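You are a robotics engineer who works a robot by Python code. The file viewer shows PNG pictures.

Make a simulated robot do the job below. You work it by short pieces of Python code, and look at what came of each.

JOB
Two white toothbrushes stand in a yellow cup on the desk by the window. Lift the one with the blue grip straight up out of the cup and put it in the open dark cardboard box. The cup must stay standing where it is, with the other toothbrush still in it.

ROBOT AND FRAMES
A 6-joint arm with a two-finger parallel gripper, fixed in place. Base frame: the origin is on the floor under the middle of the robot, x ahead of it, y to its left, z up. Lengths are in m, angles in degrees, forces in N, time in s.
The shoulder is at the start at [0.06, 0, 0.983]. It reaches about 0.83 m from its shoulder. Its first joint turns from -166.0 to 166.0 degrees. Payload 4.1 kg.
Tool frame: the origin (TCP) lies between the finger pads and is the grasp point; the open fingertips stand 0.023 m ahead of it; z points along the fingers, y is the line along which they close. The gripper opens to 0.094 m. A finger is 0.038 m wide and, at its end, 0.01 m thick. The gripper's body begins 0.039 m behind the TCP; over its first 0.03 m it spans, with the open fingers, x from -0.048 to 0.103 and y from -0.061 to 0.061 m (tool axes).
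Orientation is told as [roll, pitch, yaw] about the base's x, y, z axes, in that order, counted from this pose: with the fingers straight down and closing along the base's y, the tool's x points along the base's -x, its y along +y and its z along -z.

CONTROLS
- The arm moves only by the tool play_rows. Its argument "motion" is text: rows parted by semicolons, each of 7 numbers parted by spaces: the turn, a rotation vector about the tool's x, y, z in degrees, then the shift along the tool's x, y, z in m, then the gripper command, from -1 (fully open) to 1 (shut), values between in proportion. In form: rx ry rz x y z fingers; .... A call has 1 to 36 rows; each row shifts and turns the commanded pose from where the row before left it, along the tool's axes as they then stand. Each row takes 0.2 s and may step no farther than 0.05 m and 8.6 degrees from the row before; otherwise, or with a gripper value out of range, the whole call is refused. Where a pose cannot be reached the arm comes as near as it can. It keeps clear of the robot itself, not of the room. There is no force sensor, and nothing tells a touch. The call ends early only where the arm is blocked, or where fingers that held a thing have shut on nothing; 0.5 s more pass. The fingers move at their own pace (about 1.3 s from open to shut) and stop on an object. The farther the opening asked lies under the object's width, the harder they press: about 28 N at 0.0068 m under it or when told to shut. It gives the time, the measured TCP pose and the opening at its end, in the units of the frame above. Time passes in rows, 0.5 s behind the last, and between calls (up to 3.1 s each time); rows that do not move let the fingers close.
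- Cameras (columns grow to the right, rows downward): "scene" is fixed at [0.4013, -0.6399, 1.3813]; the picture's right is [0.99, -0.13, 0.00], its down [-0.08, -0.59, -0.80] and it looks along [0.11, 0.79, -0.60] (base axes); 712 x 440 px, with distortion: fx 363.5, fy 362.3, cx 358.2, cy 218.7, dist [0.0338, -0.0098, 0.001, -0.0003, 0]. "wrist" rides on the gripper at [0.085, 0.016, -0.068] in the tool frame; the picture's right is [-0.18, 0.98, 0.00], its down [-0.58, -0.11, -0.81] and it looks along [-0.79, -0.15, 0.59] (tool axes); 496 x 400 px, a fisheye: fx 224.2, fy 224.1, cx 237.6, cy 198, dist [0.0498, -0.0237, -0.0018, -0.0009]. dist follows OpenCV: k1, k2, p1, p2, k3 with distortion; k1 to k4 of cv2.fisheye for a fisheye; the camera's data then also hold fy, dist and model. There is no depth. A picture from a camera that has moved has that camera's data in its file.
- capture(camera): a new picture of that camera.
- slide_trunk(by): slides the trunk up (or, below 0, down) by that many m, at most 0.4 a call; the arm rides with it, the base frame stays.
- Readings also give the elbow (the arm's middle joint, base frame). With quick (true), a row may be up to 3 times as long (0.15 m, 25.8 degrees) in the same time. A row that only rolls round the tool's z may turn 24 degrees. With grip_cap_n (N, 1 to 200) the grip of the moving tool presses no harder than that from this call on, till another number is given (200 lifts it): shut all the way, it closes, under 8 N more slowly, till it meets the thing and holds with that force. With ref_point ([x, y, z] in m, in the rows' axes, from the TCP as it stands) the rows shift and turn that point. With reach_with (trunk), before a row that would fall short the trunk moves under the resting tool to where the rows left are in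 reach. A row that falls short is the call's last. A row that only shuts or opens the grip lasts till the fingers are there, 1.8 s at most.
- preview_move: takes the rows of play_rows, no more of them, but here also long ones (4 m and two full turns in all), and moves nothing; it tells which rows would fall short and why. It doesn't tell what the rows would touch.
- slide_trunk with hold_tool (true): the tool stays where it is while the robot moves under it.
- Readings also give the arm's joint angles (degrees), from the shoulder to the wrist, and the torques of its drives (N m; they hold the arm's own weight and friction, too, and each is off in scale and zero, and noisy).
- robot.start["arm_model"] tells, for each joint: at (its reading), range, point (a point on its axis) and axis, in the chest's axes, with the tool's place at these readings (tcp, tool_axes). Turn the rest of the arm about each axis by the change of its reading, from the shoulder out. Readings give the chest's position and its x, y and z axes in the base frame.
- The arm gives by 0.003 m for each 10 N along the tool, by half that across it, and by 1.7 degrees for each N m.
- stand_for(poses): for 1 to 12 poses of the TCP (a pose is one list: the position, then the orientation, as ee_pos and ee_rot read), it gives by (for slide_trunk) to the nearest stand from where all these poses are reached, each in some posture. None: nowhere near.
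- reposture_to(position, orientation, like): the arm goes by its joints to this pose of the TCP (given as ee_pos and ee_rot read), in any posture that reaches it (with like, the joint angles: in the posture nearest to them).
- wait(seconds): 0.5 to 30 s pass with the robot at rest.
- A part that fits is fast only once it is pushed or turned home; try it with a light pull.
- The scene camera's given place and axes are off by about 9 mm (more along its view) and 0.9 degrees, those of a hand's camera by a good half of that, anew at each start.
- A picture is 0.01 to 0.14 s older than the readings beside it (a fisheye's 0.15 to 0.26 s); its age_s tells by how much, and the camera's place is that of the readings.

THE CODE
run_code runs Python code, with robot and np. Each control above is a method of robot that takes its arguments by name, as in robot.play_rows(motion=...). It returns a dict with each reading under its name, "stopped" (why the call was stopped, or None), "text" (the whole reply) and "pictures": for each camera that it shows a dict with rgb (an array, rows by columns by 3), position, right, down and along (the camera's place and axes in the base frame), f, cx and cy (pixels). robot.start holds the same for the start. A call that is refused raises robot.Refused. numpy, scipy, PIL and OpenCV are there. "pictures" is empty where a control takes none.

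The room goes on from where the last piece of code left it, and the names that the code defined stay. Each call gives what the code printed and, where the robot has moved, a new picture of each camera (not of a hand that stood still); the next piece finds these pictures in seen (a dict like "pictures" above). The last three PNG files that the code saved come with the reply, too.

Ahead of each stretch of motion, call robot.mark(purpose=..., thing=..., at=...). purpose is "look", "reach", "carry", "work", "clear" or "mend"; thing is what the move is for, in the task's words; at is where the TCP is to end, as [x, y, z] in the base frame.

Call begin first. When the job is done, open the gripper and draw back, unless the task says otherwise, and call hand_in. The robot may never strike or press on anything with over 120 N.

Request:
begin()

```text
The code runs in /workdir/runs/start0.
t: 0.0
ee_pos: [0.344, -0.2581, 1.109]
ee_rot: [0.0, 0.1, 0.1]
gripper_width: 0.0941
joint angles: [42.2, 1.6, 0.0, 95.9, 0.0, 82.5, -42.2]
joint torques: [-0.13, -14.76, 0.85, -9.11, 0.01, 0.19, -0.02]
elbow: [0.0912, -0.0292, 1.2956]
trunk travel left (down, up): [-0.413, 0.177]
chest position: [0.0004, -0.0, 0.9832]
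chest axes: [[1.0, -0.0002, 0.0], [0.0002, 1.0, 0.0], [0.0, 0.0, 1.0]]
at 0 s; pictures: scene, wrist
```

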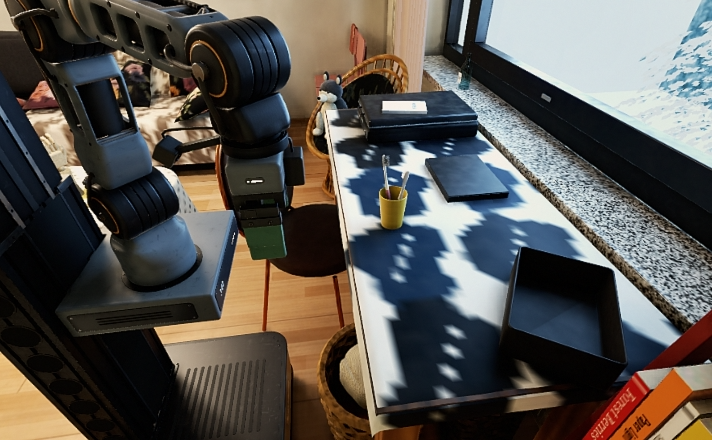

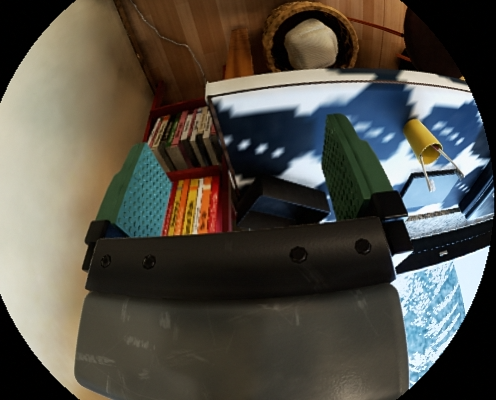

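```python
import cv2, json
from PIL import Image
S=robot.start
print(S.keys())
for k,v in S.items():
    if k!='pictures': print(k,v)
for c,p in S['pictures'].items():
    print(c,{k:v for k,v in p.items() if k!='rgb'})
def crop(p,box,s,name):
    im=Image.fromarray(p['rgb']).crop(box)
    im=im.resize((im.width*s,im.height*s),Image.BICUBIC); im.save(name)
crop(S['pictures']['scene'],(360,140,440,240),9,'a.png')
crop(S['pictures']['wrist'],(390,105,490,205),9,'b.png')
crop(S['pictures']['scene'],(0,0,712,440),2,'c.png')
```

```text
dict_keys(['stopped', 'text', 't', 'ee_pos', 'ee_rot', 'gripper_width', 'joint angles', 'joint torques', 'elbow', 'trunk travel left (down, up)', 'chest position', 'chest axes', 'pictures', 'arm_model'])
stopped None
text t: 0.0
ee_pos: [0.344, -0.2581, 1.109]
ee_rot: [0.0, 0.1, 0.1]
gripper_width: 0.0941
joint angles: [42.2, 1.6, 0.0, 95.9, 0.0, 82.5, -42.2]
joint torques: [-0.13, -14.76, 0.85, -9.11, 0.01, 0.19, -0.02]
elbow: [0.0912, -0.0292, 1.2956]
trunk travel left (down, up): [-0.413, 0.177]
chest position: [0.0004, -0.0, 0.9832]
chest axes: [[1.0, -0.0002, 0.0], [0.0002, 1.0, 0.0], [0.0, 0.0, 1.0]]
t 0.0
ee_pos [0.344, -0.2581, 1.109]
ee_rot [0.0, 0.1, 0.1]
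gripper_width 0.0941
joint angles [42.2, 1.6, 0.0, 95.9, 0.0, 82.5, -42.2]
joint torques [-0.13, -14.76, 0.85, -9.11, 0.01, 0.19, -0.02]
elbow [0.0912, -0.0292, 1.2956]
trunk travel left (down, up) [-0.413, 0.177]
chest position [0.0004, -0.0, 0.9832]
chest axes [[1.0, -0.0002, 0.0], [0.0002, 1.0, 0.0], [0.0, 0.0, 1.0]]
arm_model {'at': [42.2, 1.6, 0.0, 95.89, 0.0, 82.51, -42.19], 'range': [[-164.0, 164.0], [-84.0, 118.0], [0.0, 0.0], [2.0, 147.0], [-164.0, 164.0], [-115.0, 115.0], [-172.0, 172.0]], 'point': [[0.06, 0.0, -0.1608], [0.06, 0.0, 0.0001], [0.062, -0.0018, 0.0937], [0.0933, -0.0302, 0.3111], [0.176, -0.1051, 0.333], [0.3442, -0.2577, 0.3031], [0.3442, -0.2577, 0.2331]], 'axis': [[0.0, 0.0, -1.0], [0.6718, 0.7408, 0.0], [0.0, 0.0, 0.0], [0.6718, 0.7408, 0.0], [0.7344, -0.6661, -0.1303], [0.6718, 0.7408, -0.0001], [0.0, -0.0001, -1.0]], 'slides': [False, False, False, False, False, False, False], 'tcp': [0.3442, -0.2577, 0.1261], 'tool_axes': [[-1.0, 0.0002, 0.0], [0.0002, 1.0, -0.0001], [0.0, -0.0001, -1.0]]}
scene {'position': array([ 0.4013, -0.6399,  1.3813]), 'right': array([ 0.9913, -0.1315,  0.    ]), 'down': array([-0.0789, -0.5945, -0.8002]), 'along': array([ 0.1052,  0.7933, -0.5997]), 'f': 363.5, 'cx': 358.2, 'cy': 218.7, 'fy': 362.3, 'dist': array([ 0.0338, -0.0098,  0.001 , -0.0003,  0.    ]), 'model': 'radial', 'age_s': 0.074}
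wrist {'position': array([ 0.2586, -0.2415,  1.1777]), 'right': array([ 1.851e-01,  9.827e-01, -1.000e-04]), 'down': array([ 0.5813, -0.1093,  0.8063]), 'along': array([ 0.7924, -0.1493, -0.5915]), 'f': 224.2, 'cx': 237.6, 'cy': 198.0, 'fy': 224.1, 'dist': array([ 0.0498, -0.0237, -0.0018, -0.0009]), 'model': 'fisheye', 'age_s': 0.179}
at 0 s; pictures: a.png, b.png, c.png
```

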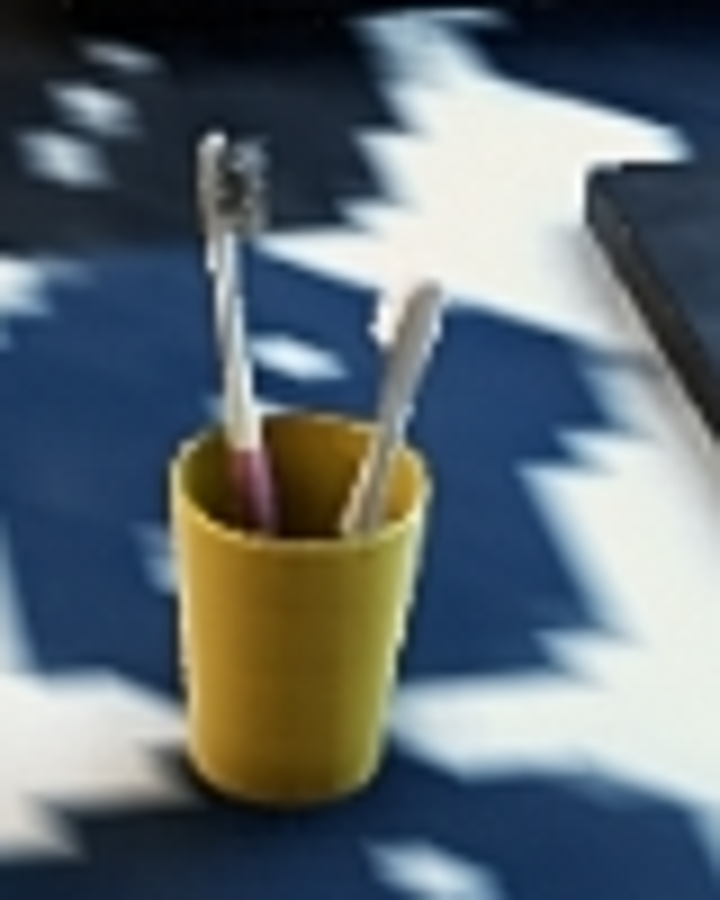

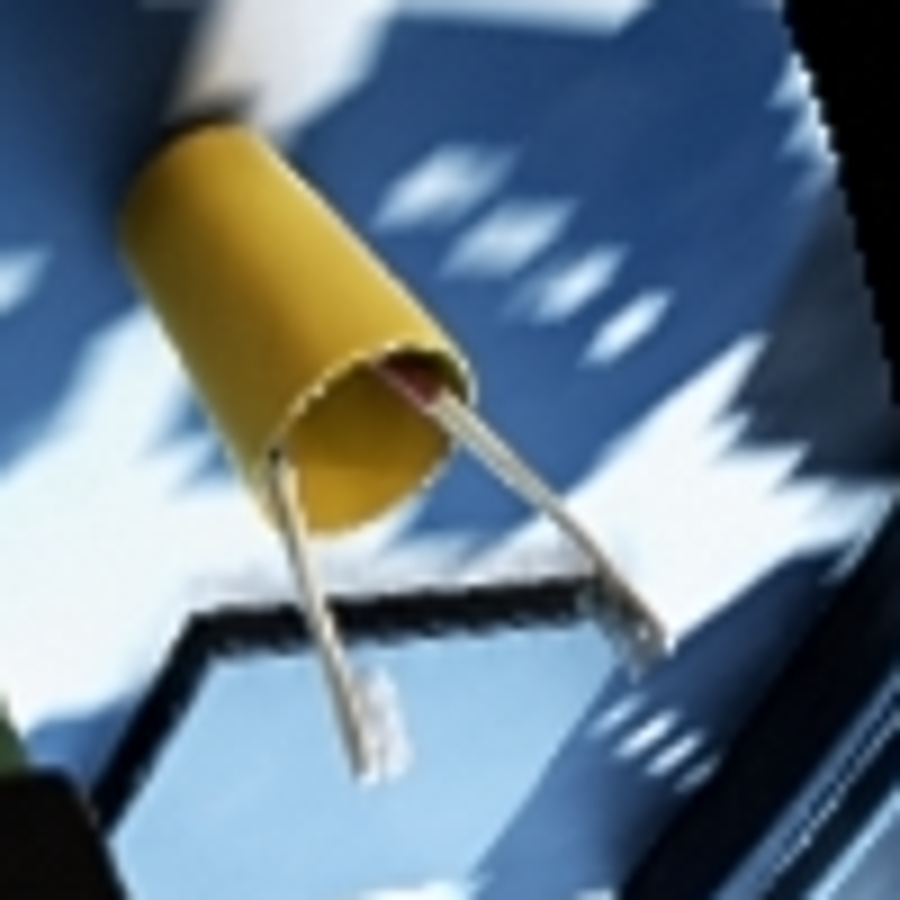

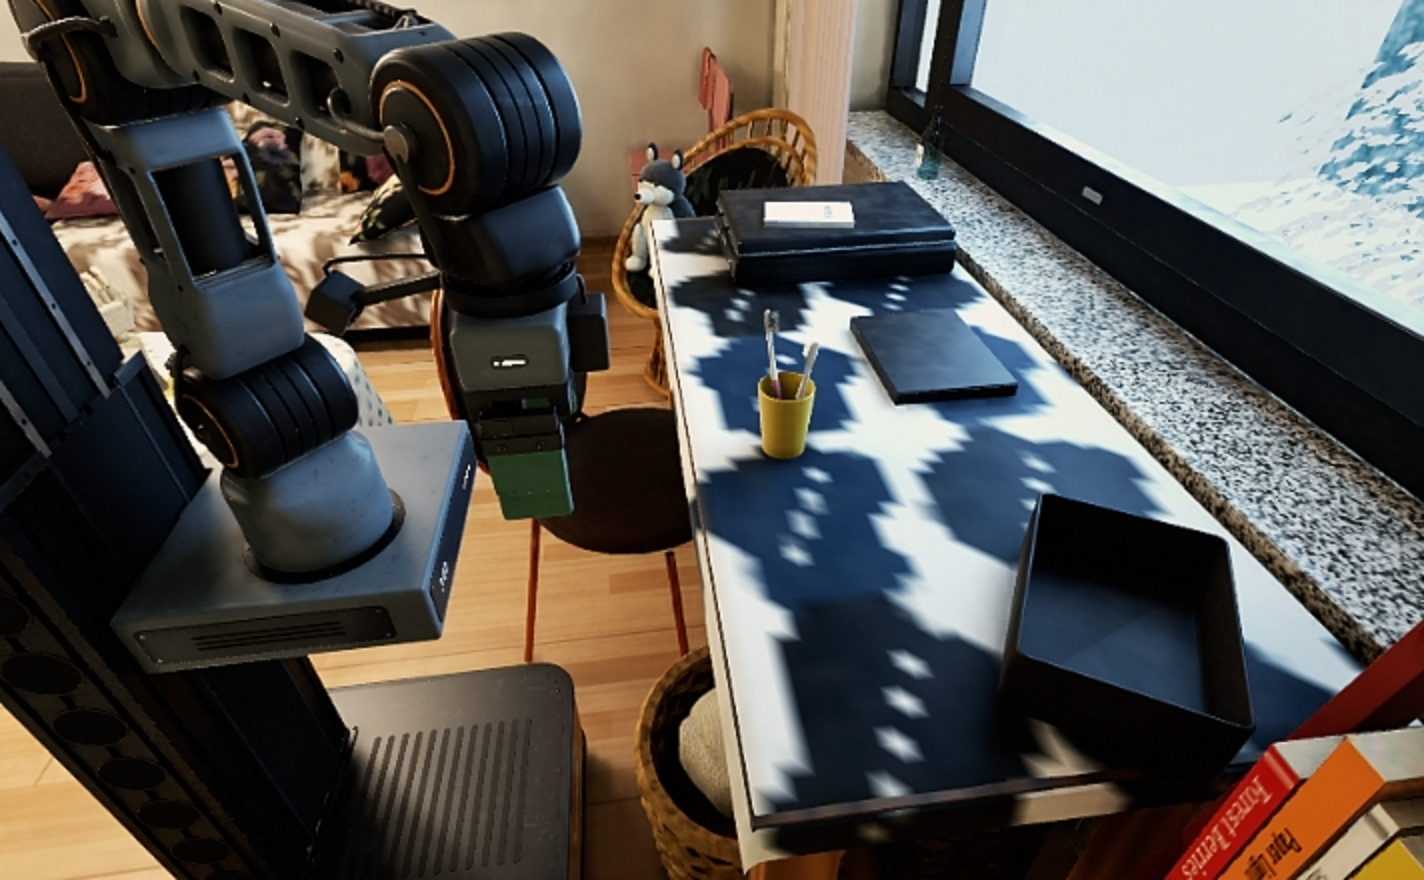

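```python
from scipy.spatial.transform import Rotation as Rot
from scipy.optimize import least_squares
def KD(p):
    return np.array([[p['f'],0,p['cx']],[0,p['fy'],p['cy']],[0,0,1.]]),np.array(p['dist'],float)
def RC(p):
    R=np.array([p['right'],p['down'],p['along']]).T
    u,s,vt=np.linalg.svd(R); return u@vt
def ray(p,uv):
    K,D=KD(p); a=np.array([[uv]],float)
    n=(cv2.fisheye.undistortPoints(a,K,D) if p['model']=='fisheye' else cv2.undistortPoints(a,K,D))[0,0]
    d=RC(p)@np.array([n[0],n[1],1]); return np.array(p['position']),d/np.linalg.norm(d)
def proj(p,X):
    K,D=KD(p); X=np.atleast_2d(np.array(X,float)); c=(X-p['position'])@RC(p)
    if p['model']=='fisheye':
        r=np.hypot(c[:,0],c[:,1]); th=np.arctan2(r,c[:,2]); td=th*(1+D[0]*th**2+D[1]*th**4+D[2]*th**6+D[3]*th**8)
        return np.c_[K[0,0]*td*c[:,0]/r+K[0,2],K[1,1]*td*c[:,1]/r+K[1,2]]
    return cv2.projectPoints(c,np.zeros(3),np.zeros(3),K,D)[0][:,0]
def tri(*obs):
    A=np.zeros((3,3));b=np.zeros(3);rs=[ray(p,uv) for p,uv in obs]
    for o,d in rs:
        M=np.eye(3)-np.outer(d,d);A+=M;b+=M@o
    X=np.linalg.solve(A,b)
    return X.round(4),[round(float(np.linalg.norm(np.cross(X-o,d))),4) for o,d in rs]
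def onz(p,uv,z):
    o,d=ray(p,uv); return (o+d*(z-o[2])/d[2]).round(4)
sc=S['pictures']['scene'];w0=S['pictures']['wrist']
A=lambda x,y:(360+x/9-.5,140+y/9-.5)
B=lambda x,y:(390+x/9-.5,105+y/9-.5)
print('blue tip',tri((sc,A(430,285)),(w0,B(365,778))))
print('pink tip',tri((sc,A(212,135)),(w0,B(668,650))))
print('pink grip top',tri((sc,A(247,450)),(w0,B(435,398))))
print('rim c',tri((sc,A(300,478)),(w0,B(370,440))))
print('base c',tri((sc,A(283,750)),(w0,B(195,195))))
print('desk corner',tri((sc,(377,414)),(w0,(207,96))))
crop(w0,(195,60,345,240),6,'b.png')
crop(sc,(480,230,660,420),5,'a.png')
```

```text
blue tip (array([0.6209, 0.1119, 0.9456]), [0.0001, 0.0001])
pink tip (array([0.5767, 0.1945, 0.9511]), [0.0005, 0.0005])
pink grip top (array([0.5895, 0.1833, 0.8508]), [0.0002, 0.0002])
rim c (array([0.6011, 0.1615, 0.8537]), [0.0001, 0.0001])
base c (array([0.6017, 0.1626, 0.7496]), [0.0008, 0.0008])
desk corner (array([ 0.4722, -0.3476,  0.7418]), [0.0001, 0.0001])
at 0 s; pictures: b.png, a.png
```

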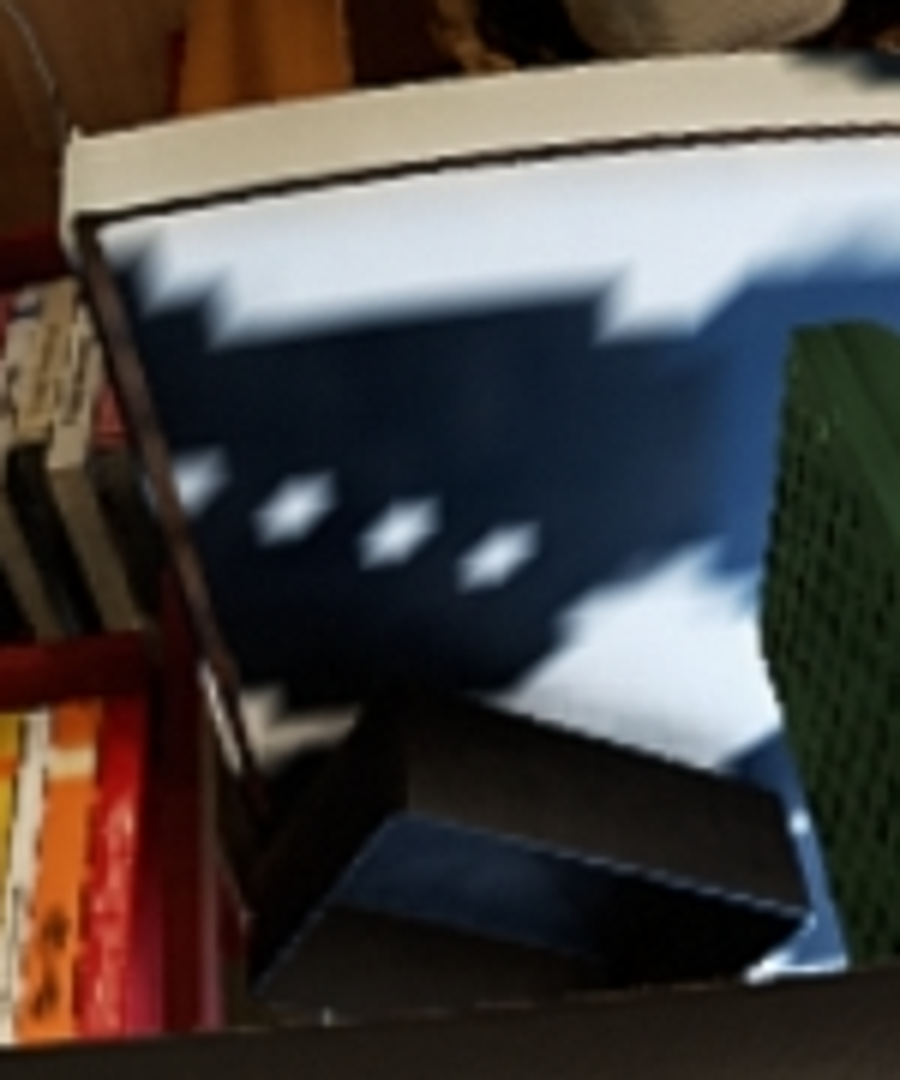

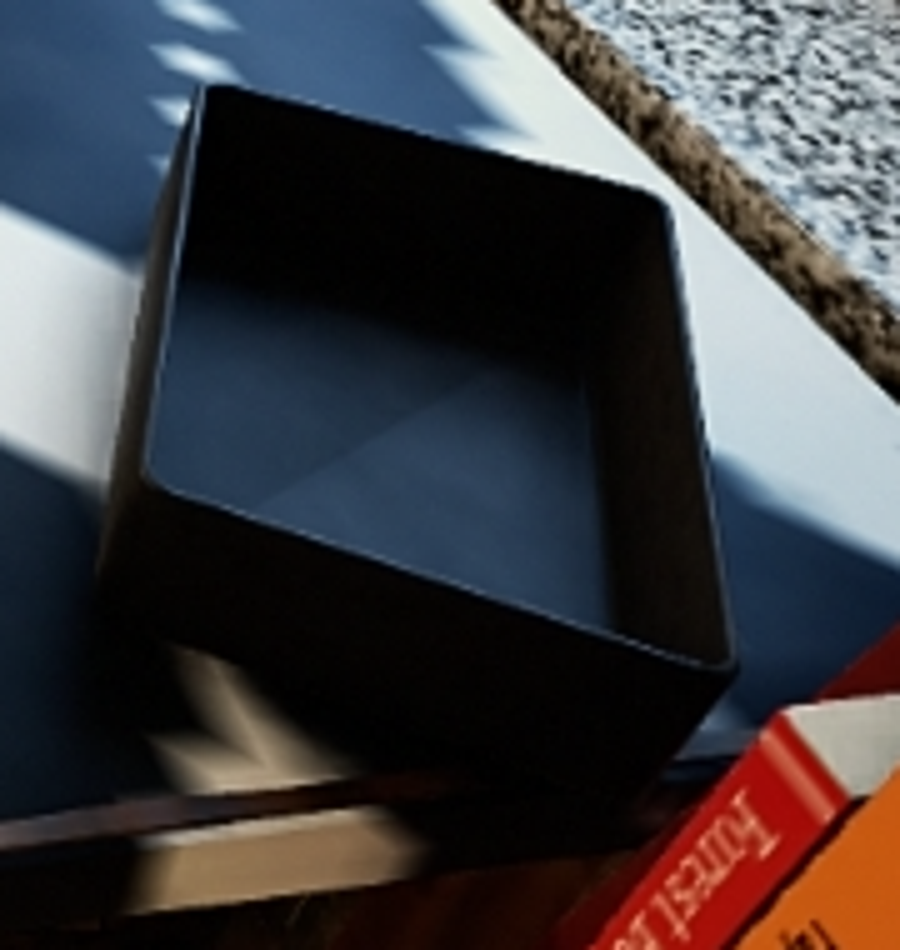

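```python
A2=lambda x,y:(480+x/5-.5,230+y/5-.5)
B2=lambda x,y:(195+x/6-.5,60+y/6-.5)
print('box near-left',tri((sc,A2(145,480)),(w0,B2(402,810))))
print('box far-left',tri((sc,A2(200,85)),(w0,B2(808,915))))
print('box near-right',tri((sc,A2(738,672)),(w0,B2(240,1005))))
for z in (.83,.84,.85):
    C=[onz(sc,A2(*q),z) for q in [(143,482),(200,82),(668,195),(738,675)]]
    print(z,C,[round(float(np.linalg.norm(C[i]-C[i-1])),3) for i in range(4)])
print('bottom',onz(sc,A2(98,590),.745),onz(sc,A2(585,385),.748))
def line(*obs):
    N=[];b=[]
    for p,u1,u2 in obs:
        o,d1=ray(p,u1);_,d2=ray(p,u2);n=np.cross(d1,d2);n/=np.linalg.norm(n);N.append(n);b.append(n@o)
    N=np.array(N);b=np.array(b)
    return lambda z: np.r_[np.linalg.lstsq(N[:,:2],b-N[:,2]*z,rcond=None)[0],z].round(4)
L=line((sc,A(428,290),A(360,528)),(w0,B(362,770),B(283,470)))
for z in (.945,.9,.855,.755): print(L(z))
L2=line((sc,A(212,140),A(258,520)),(w0,B(665,645),B(400,372)))
for z in (.945,.9,.855,.755): print(L2(z))
for q in [(172,478),(430,478),(300,413),(300,543)]: print(onz(sc,A(*q),.8537))
print('blue at rim', onz(w0,B(283,470),.855),onz(sc,A(360,528),.855))
imgs=[robot.capture(camera='scene')['pictures']['scene']['rgb'].astype(float) for i in range(6)]
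m=dict(rgb=np.mean(imgs,0).astype(np.uint8))
crop(m,(372,148,420,208),16,'a.png')
imgs=[robot.capture(camera='wrist')['pictures']['wrist']['rgb'].astype(float) for i in range(6)]
m=dict(rgb=np.mean(imgs,0).astype(np.uint8))
crop(m,(410,138,470,198),16,'b.png')
```

```text
box near-left (array([ 0.7247, -0.2656,  0.8282]), [0.0011, 0.0011])
box far-left (array([ 0.8449, -0.0695,  0.8327]), [0.002, 0.002])
box near-right (array([ 0.8722, -0.3653,  0.8356]), [0.003, 0.003])
0.83 [array([ 0.7235, -0.2665,  0.83  ]), array([ 0.85 , -0.062,  0.83 ]), array([ 1.0089, -0.1554,  0.83  ]), array([ 0.8796, -0.3608,  0.83  ])] [0.182, 0.24, 0.184, 0.243]
0.84 [array([ 0.7176, -0.2732,  0.84  ]), array([ 0.8419, -0.0725,  0.84  ]), array([ 0.9979, -0.1642,  0.84  ]), array([ 0.8709, -0.3659,  0.84  ])] [0.179, 0.236, 0.181, 0.238]
0.85 [array([ 0.7118, -0.28  ,  0.85  ]), array([ 0.8337, -0.083 ,  0.85  ]), array([ 0.9869, -0.173 ,  0.85  ]), array([ 0.8622, -0.3709,  0.85  ])] [0.176, 0.232, 0.178, 0.234]
bottom [ 0.7322 -0.2548  0.745 ] [ 0.984  -0.1862  0.748 ]
[0.6204 0.1113 0.945 ]
[0.6173 0.1235 0.9   ]
[0.6142 0.1357 0.855 ]
[0.6072 0.1629 0.755 ]
[0.5774 0.194  0.945 ]
[0.5834 0.1879 0.9   ]
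[0.5895 0.1819 0.855 ]
[0.6029 0.1684 0.755 ]
[0.5634 0.1667 0.8537]
[0.6394 0.1565 0.8537]
[0.6088 0.1978 0.8537]
[0.5939 0.1275 0.8537]
blue at rim [0.6091 0.1319 0.855 ] [0.6123 0.131  0.855 ]
at 0 s; pictures: a.png, b.png
```

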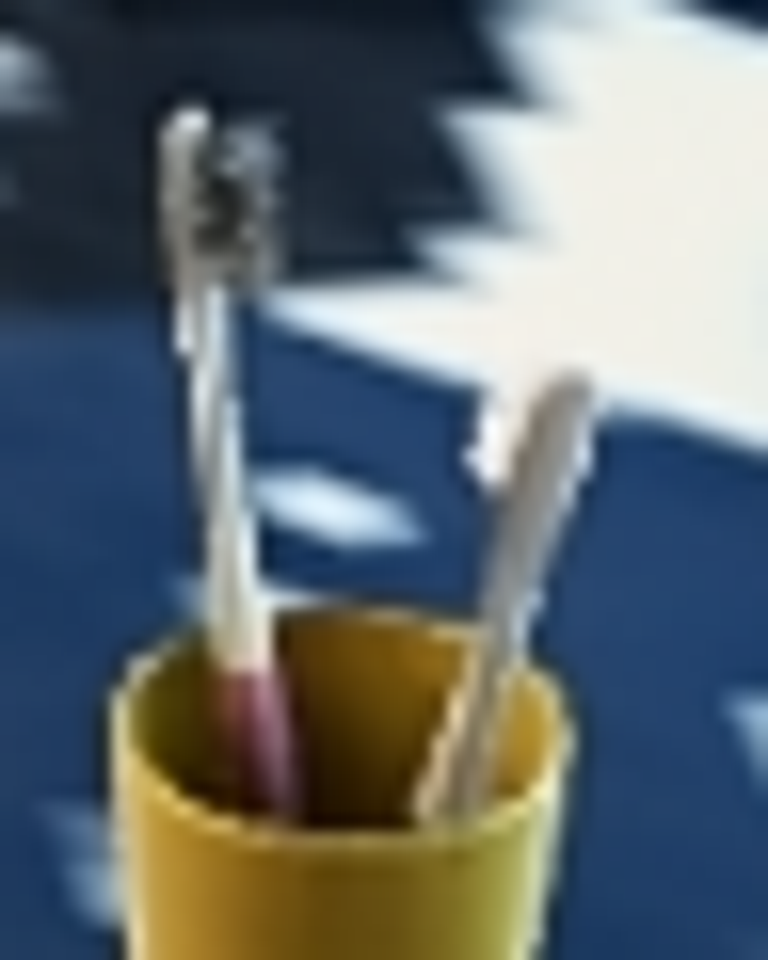

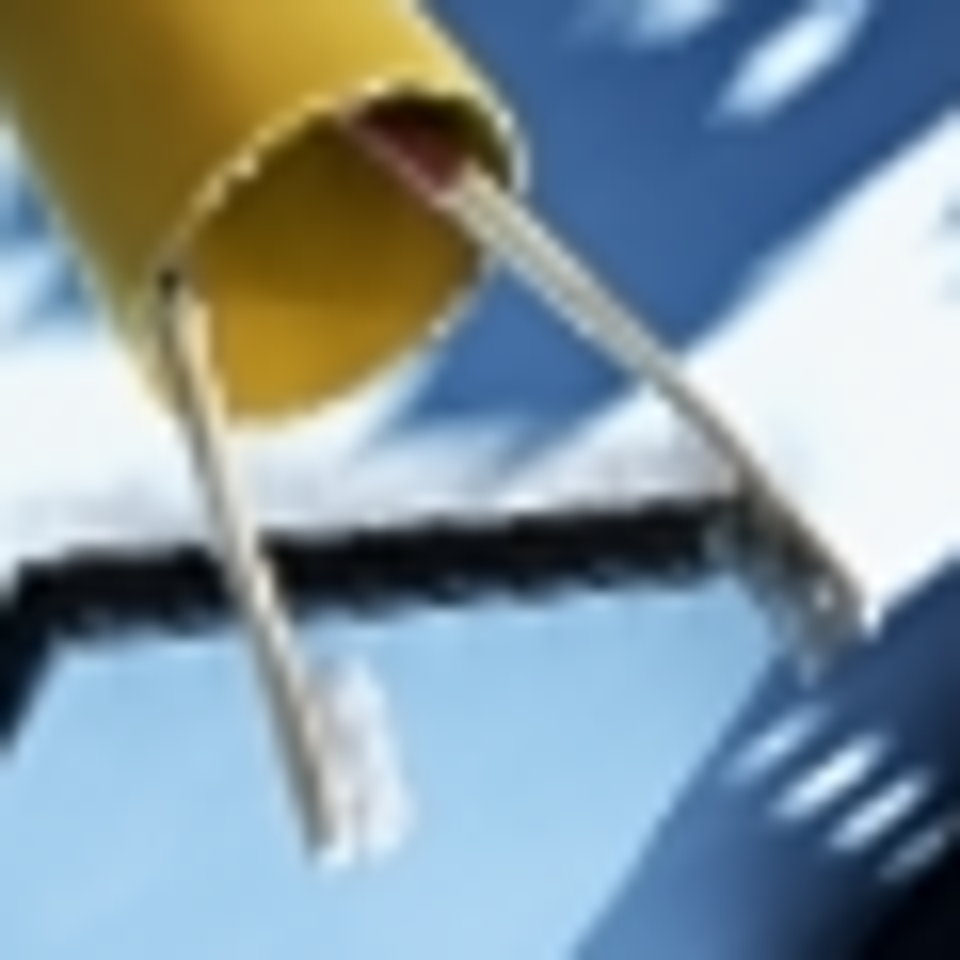

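```python
AM=S['arm_model']; R0=np.diag([-1.,1,-1])
def Rof(e): return Rot.from_euler('xyz',e,degrees=True).as_matrix()@R0
def eul(R): return Rot.from_matrix(R@R0.T).as_euler('xyz',degrees=True)
def fk(q,cz=.9832):
    p=np.array(AM['tcp']);R=np.array(AM['tool_axes']).T
    for i in range(6,-1,-1):
        a=np.array(AM['axis'][i]);o=np.array(AM['point'][i])
        M=Rot.from_rotvec(a*np.radians(q[i]-AM['at'][i])).as_matrix()
        p=o+M@(p-o);R=M@R
    return p+[0,0,cz],R
def ik(p,R,q0,cz=.9832):
    idx=[0,1,3,4,5,6]
    def f(x):
        q=np.zeros(7);q[idx]=x;pp,RR=fk(q,cz)
        return np.r_[(pp-p)*5,Rot.from_matrix(RR@R.T).as_rotvec()]
    r=least_squares(f,np.array(q0)[idx]);q=np.zeros(7);q[idx]=r.x
    return q,np.linalg.norm(r.fun)
# hand silhouette in the scene picture on the plane y = TCP y
def ony(p,uv,y):
    o,d=ray(p,uv); return o+d*(y-o[1])/d[1]
P0=np.array(S['ee_pos']);Rs=Rof(S['ee_rot'])
for nm,uv,dy in [('box low',(305,183),-.02),('box up',(303,148),.02),('box up',(303,152),-.02),('body',(286,200),-.055),('body2',(293,195),0),('ftip',(287,256),-.055),('ftip2',(253,259),-.055),('wrist',(291,60),0)]:
    print(nm,((ony(sc,uv,P0[1]+dy)-P0)@Rs).round(3))
im=cv2.resize(sc['rgb'][20:280,130:330],None,fx=4,fy=4,interpolation=cv2.INTER_CUBIC)
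im=(255*(im/255.)**.6).astype(np.uint8)
for x in (-.019,.019):
  for y in (-.057,.047):
    u=proj(sc,P0+Rs@[x,y,.023])[0];cv2.circle(im,(int((u[0]+.5-130)*4),int((u[1]+.5-20)*4)),3,(255,0,0),-1)
for z in (-.039,-.069):
  for y in (-.061,.061):
    u=proj(sc,P0+Rs@[-.048,y,z])[0];cv2.circle(im,(int((u[0]+.5-130)*4),int((u[1]+.5-20)*4)),3,(255,255,0),-1)
Image.fromarray(im).save('a.png')
im=cv2.resize(w0['rgb'],None,fx=2,fy=2,interpolation=cv2.INTER_CUBIC)
for x in (-.019,.019):
  for y in (-.047,.047):
    for z in (.023,0,-.02):
      u=proj(w0,P0+Rs@[x,y,z])[0];cv2.circle(im,(int((u[0]+.5)*2),int((u[1]+.5)*2)),3,(255,0,0),-1)
for z in (.023,0,-.02,-.03):
    u=proj(w0,P0+Rs@[0,0,z])[0];cv2.circle(im,(int((u[0]+.5)*2),int((u[1]+.5)*2)),3,(255,255,0),-1)
Image.fromarray(im).save('b.png')
def Rplace(az,pit,roll=0):
    a,p=np.radians([az,pit]);z=np.array([np.cos(p)*np.cos(a),np.cos(p)*np.sin(a),-np.sin(p)])
    x=np.array([np.sin(p)*np.cos(a),np.sin(p)*np.sin(a),np.cos(p)])
    return np.c_[x,np.cross(z,x),z]@Rot.from_euler('z',roll,degrees=True).as_matrix()
for az in (0,5,10,15):
  for pit in (30,38):
    print(az,pit,[np.round(v,3) for v in ik(np.array([.795,-.23,.855]),Rplace(az,pit),[20,65,0,50,0,30,-170])])
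```

```text
box low [-0.044 -0.02  -0.056]
box up [-0.044  0.02  -0.08 ]
box up [-0.045 -0.02  -0.095]
body [-0.024 -0.055 -0.058]
body2 [-0.027 -0.    -0.028]
ftip [-0.016 -0.055  0.022]
ftip2 [ 0.024 -0.055  0.022]
wrist [-0.042 -0.    -0.183]
0 30 [array([  21.578,   70.08 ,    0.   ,   45.371,   71.679,   19.613,
       -261.814]), np.float64(0.0)]
0 38 [array([  21.119,   72.614,    0.   ,   36.828,   40.211,   26.102,
       -230.578]), np.float64(0.0)]
5 30 [array([  22.686,   71.965,    0.   ,   41.686,   69.503,   25.451,
       -262.207]), np.float64(0.0)]
5 38 [array([  22.112,   75.005,    0.   ,   32.2  ,   43.337,   31.565,
       -236.291]), np.float64(0.0)]
10 30 [array([  23.724,   74.664,    0.   ,   36.419,   66.661,   31.588,
       -261.59 ]), np.float64(0.0)]
10 38 [array([  23.046,   79.126,    0.   ,   24.232,   43.911,   38.298,
       -238.896]), np.float64(0.0)]
15 30 [array([  24.681,   78.915,    0.   ,   28.148,   62.944,   38.394,
       -259.436]), np.float64(0.0)]
15 38 [array([  23.853,   85.124,    0.   ,   12.767,   43.317,   45.677,
       -239.496]), np.float64(0.016)]
at 0 s; pictures: a.png, b.png
```

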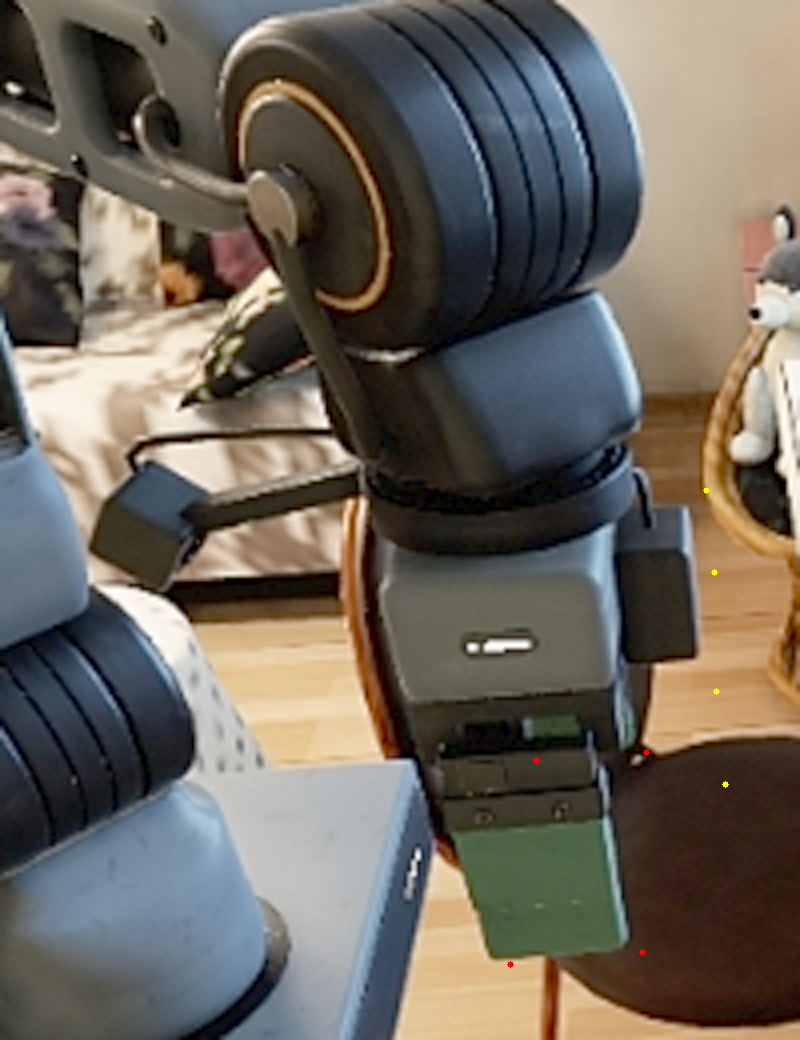

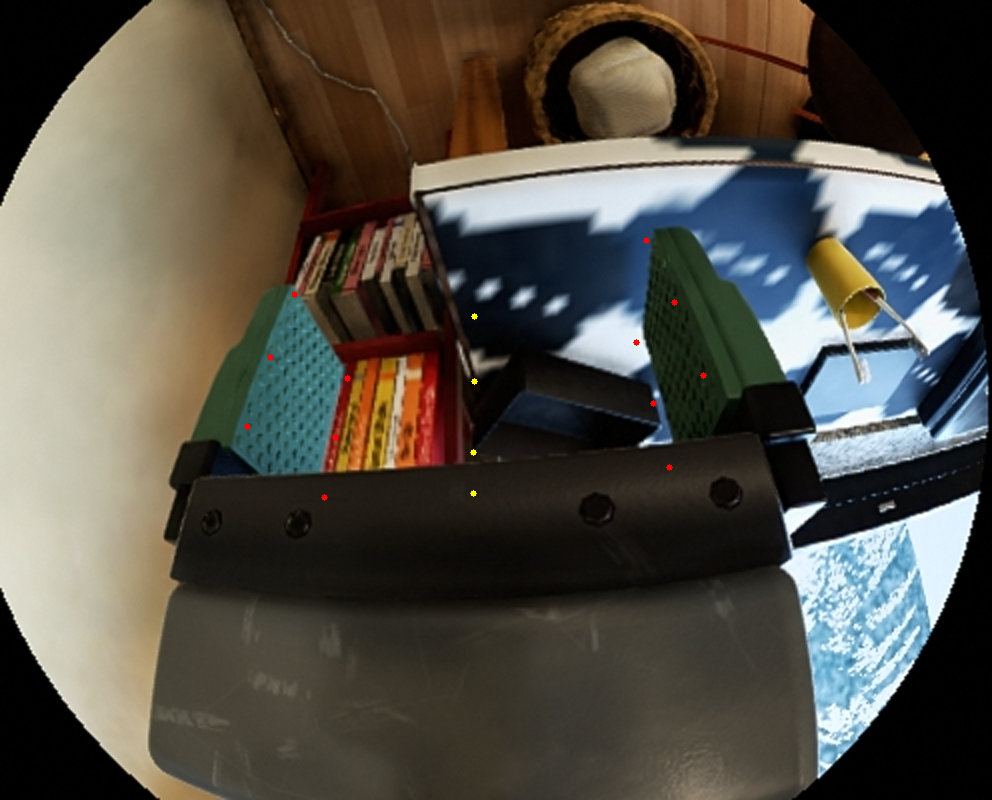

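```python
from scipy.spatial.transform import Slerp
def rows_from(p0,Ra,poses,grips):
    out=[];p,R=np.array(p0,float),Ra
    for (pn,Rn),g in zip(poses,grips):
        rv=Rot.from_matrix(R.T@Rn).as_rotvec(degrees=True);d=R.T@(pn-p)
        assert np.linalg.norm(rv)<8.55 and np.linalg.norm(d)<.0499,(rv,d)
        out.append(' '.join(f'{v:.4f}' for v in rv)+' '+' '.join(f'{v:.5f}' for v in d)+f' {g:.3f}');p,R=pn,Rn
    return '; '.join(out)
def ease(n): 
    t=np.arange(1,n+1)/n; return t*t*(3-2*t)
def seg(p0,Ra,p1,Rb,n):
    sl=Slerp([0,1],Rot.from_matrix([Ra,Rb]))
    return [(np.array(p0)+(np.array(p1)-p0)*s,sl(s).as_matrix()) for s in ease(n)]
def gcmd(w): return 1-2*w/.094
def Rgr(up,az):
    z=-np.array(up)/np.linalg.norm(up);x=np.array([np.cos(np.radians(az)),np.sin(np.radians(az)),0]);x-=z*(x@z);x/=np.linalg.norm(x)
    return np.c_[x,np.cross(z,x),z]
up=np.array([.085,-.245,.966]);Rg=Rgr(up,110)
Pg=np.array([.6185,.1175,.922]);Ppre=Pg-Rg[:,2]*.09
path=seg(P0,Rs,Ppre,Rg,17)
gr=[-1+(gcmd(.05)+1)*s for s in ease(17)]
mot=rows_from(P0,Rs,path,gr)
print(Ppre,eul(Rg));print(robot.preview_move(motion=mot)['text'])
q=S['joint angles']
for p,R in path[::4]:
    q,e=ik(p,R,q);print(q.round(0),round(e,4))
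```

```text
[0.62614845 0.09545447 1.00892236] [  0.2407987   15.02506896 -69.93757461]
every row is in reach
[ 42.   2.   0.  96.  -0.  83. -41.] 0.0
[ 29.   5.   0.  96.   1.  83. -14.] 0.0
[11. 17.  0. 86.  6. 83. 26.] 0.0
[-1. 34.  0. 66. 12. 85. 59.] 0.0
[-5. 45.  0. 52. 15. 88. 74.] 0.0
at 0 s; pictures: scene, wrist
```

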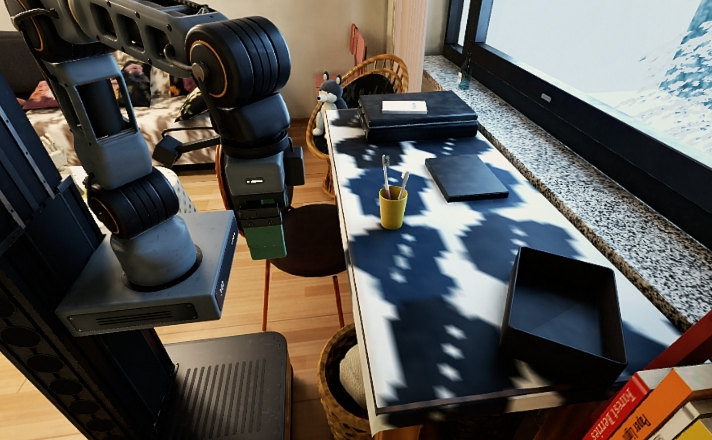

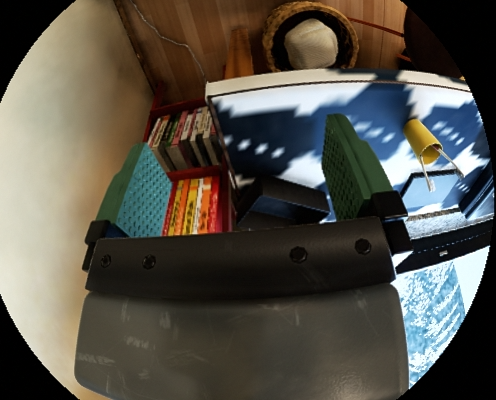

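```python
ql,e=ik(Pg+[0,0,.14],Rg,q);print(ql.round(0),e)
assert e<1e-4 and abs(ql[5])<113
robot.mark(purpose='reach',thing='toothbrush with the blue grip',at=Ppre.round(4).tolist())
r1=robot.play_rows(motion=mot);print(r1['text'])
def avg(cam,n=4):
    ps=[robot.capture(camera=cam)['pictures'][cam] for i in range(n)]
    p=dict(ps[-1]);p['rgb']=np.mean([x['rgb'] for x in ps],0).astype(np.uint8);return p
w1=avg('wrist');s1=avg('scene')
crop(w1,(0,0,496,400),2,'a.png');crop(s1,(350,100,460,240),7,'b.png')
```

```text
[-7. 44.  0. 43. 15. 95. 78.] 9.249415573146957e-13
t: 3.8
ee_pos: [0.6288, 0.0951, 1.0095]
ee_rot: [0.4, 15.0, -69.8]
gripper_width: 0.052
joint angles: [-5.2, 44.9, 0.0, 50.9, 14.5, 87.8, 73.9]
joint torques: [-0.11, -28.81, 0.63, -8.79, 0.51, 0.14, -0.11]
elbow: [0.3054, 0.0203, 1.1785]
joints allow a turn about the tool's z of: [90.0, -240.0]
trunk travel left (down, up): [-0.413, 0.177]
chest position: [0.0005, 0.0001, 0.9832]
chest axes: [[1.0, 0.0, -0.0001], [0.0, 1.0, -0.0001], [0.0001, 0.0001, 1.0]]
at 4 s; pictures: scene, wrist, a.png, b.png
```

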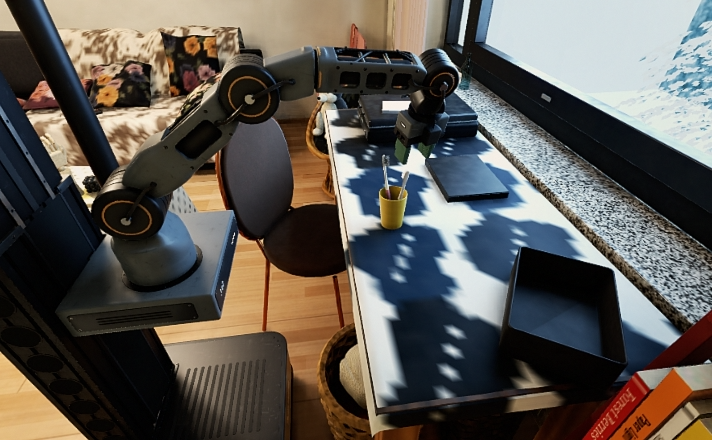

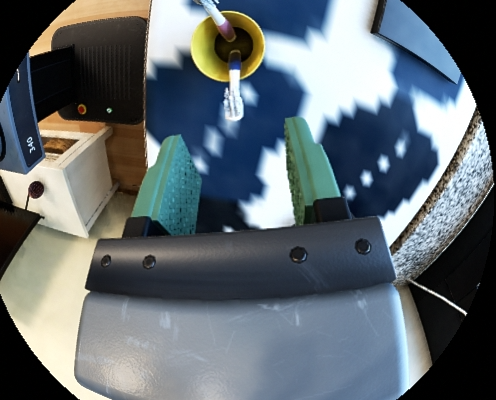

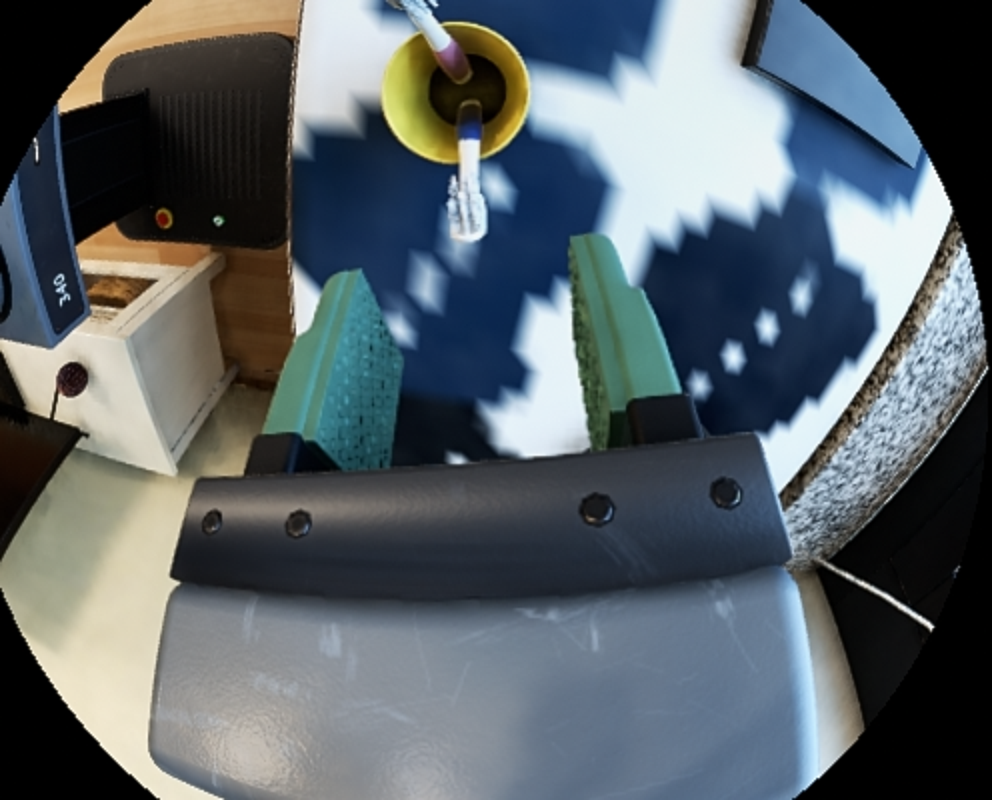

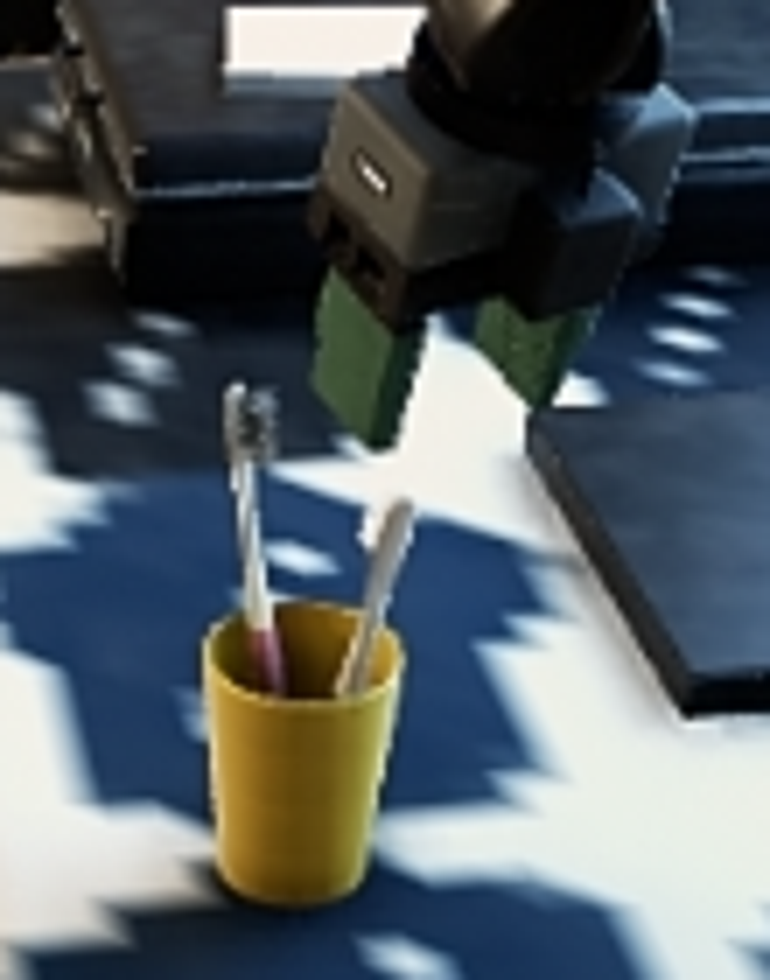

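```python
crop(w1,(180,0,280,130),8,'a.png')
crop(w1,(140,100,340,220),6,'b.png')
crop(w0,(110,100,370,220),5,'c.png')
rr=robot.capture(camera='scene');print(rr['text']);print({k:v for k,v in w1.items() if k!='rgb'})
```

```text
taken
{'position': array([0.6195, 0.1618, 1.0989]), 'right': array([ 0.9843,  0.1715, -0.0415]), 'down': array([ 0.1592, -0.761 ,  0.629 ]), 'along': array([ 0.0763, -0.6258, -0.7763]), 'f': 224.2, 'cx': 237.6, 'cy': 198.0, 'fy': 224.1, 'dist': array([ 0.0498, -0.0237, -0.0018, -0.0009]), 'model': 'fisheye', 'age_s': 0.184}
at 4 s; pictures: a.png, b.png, c.png
```

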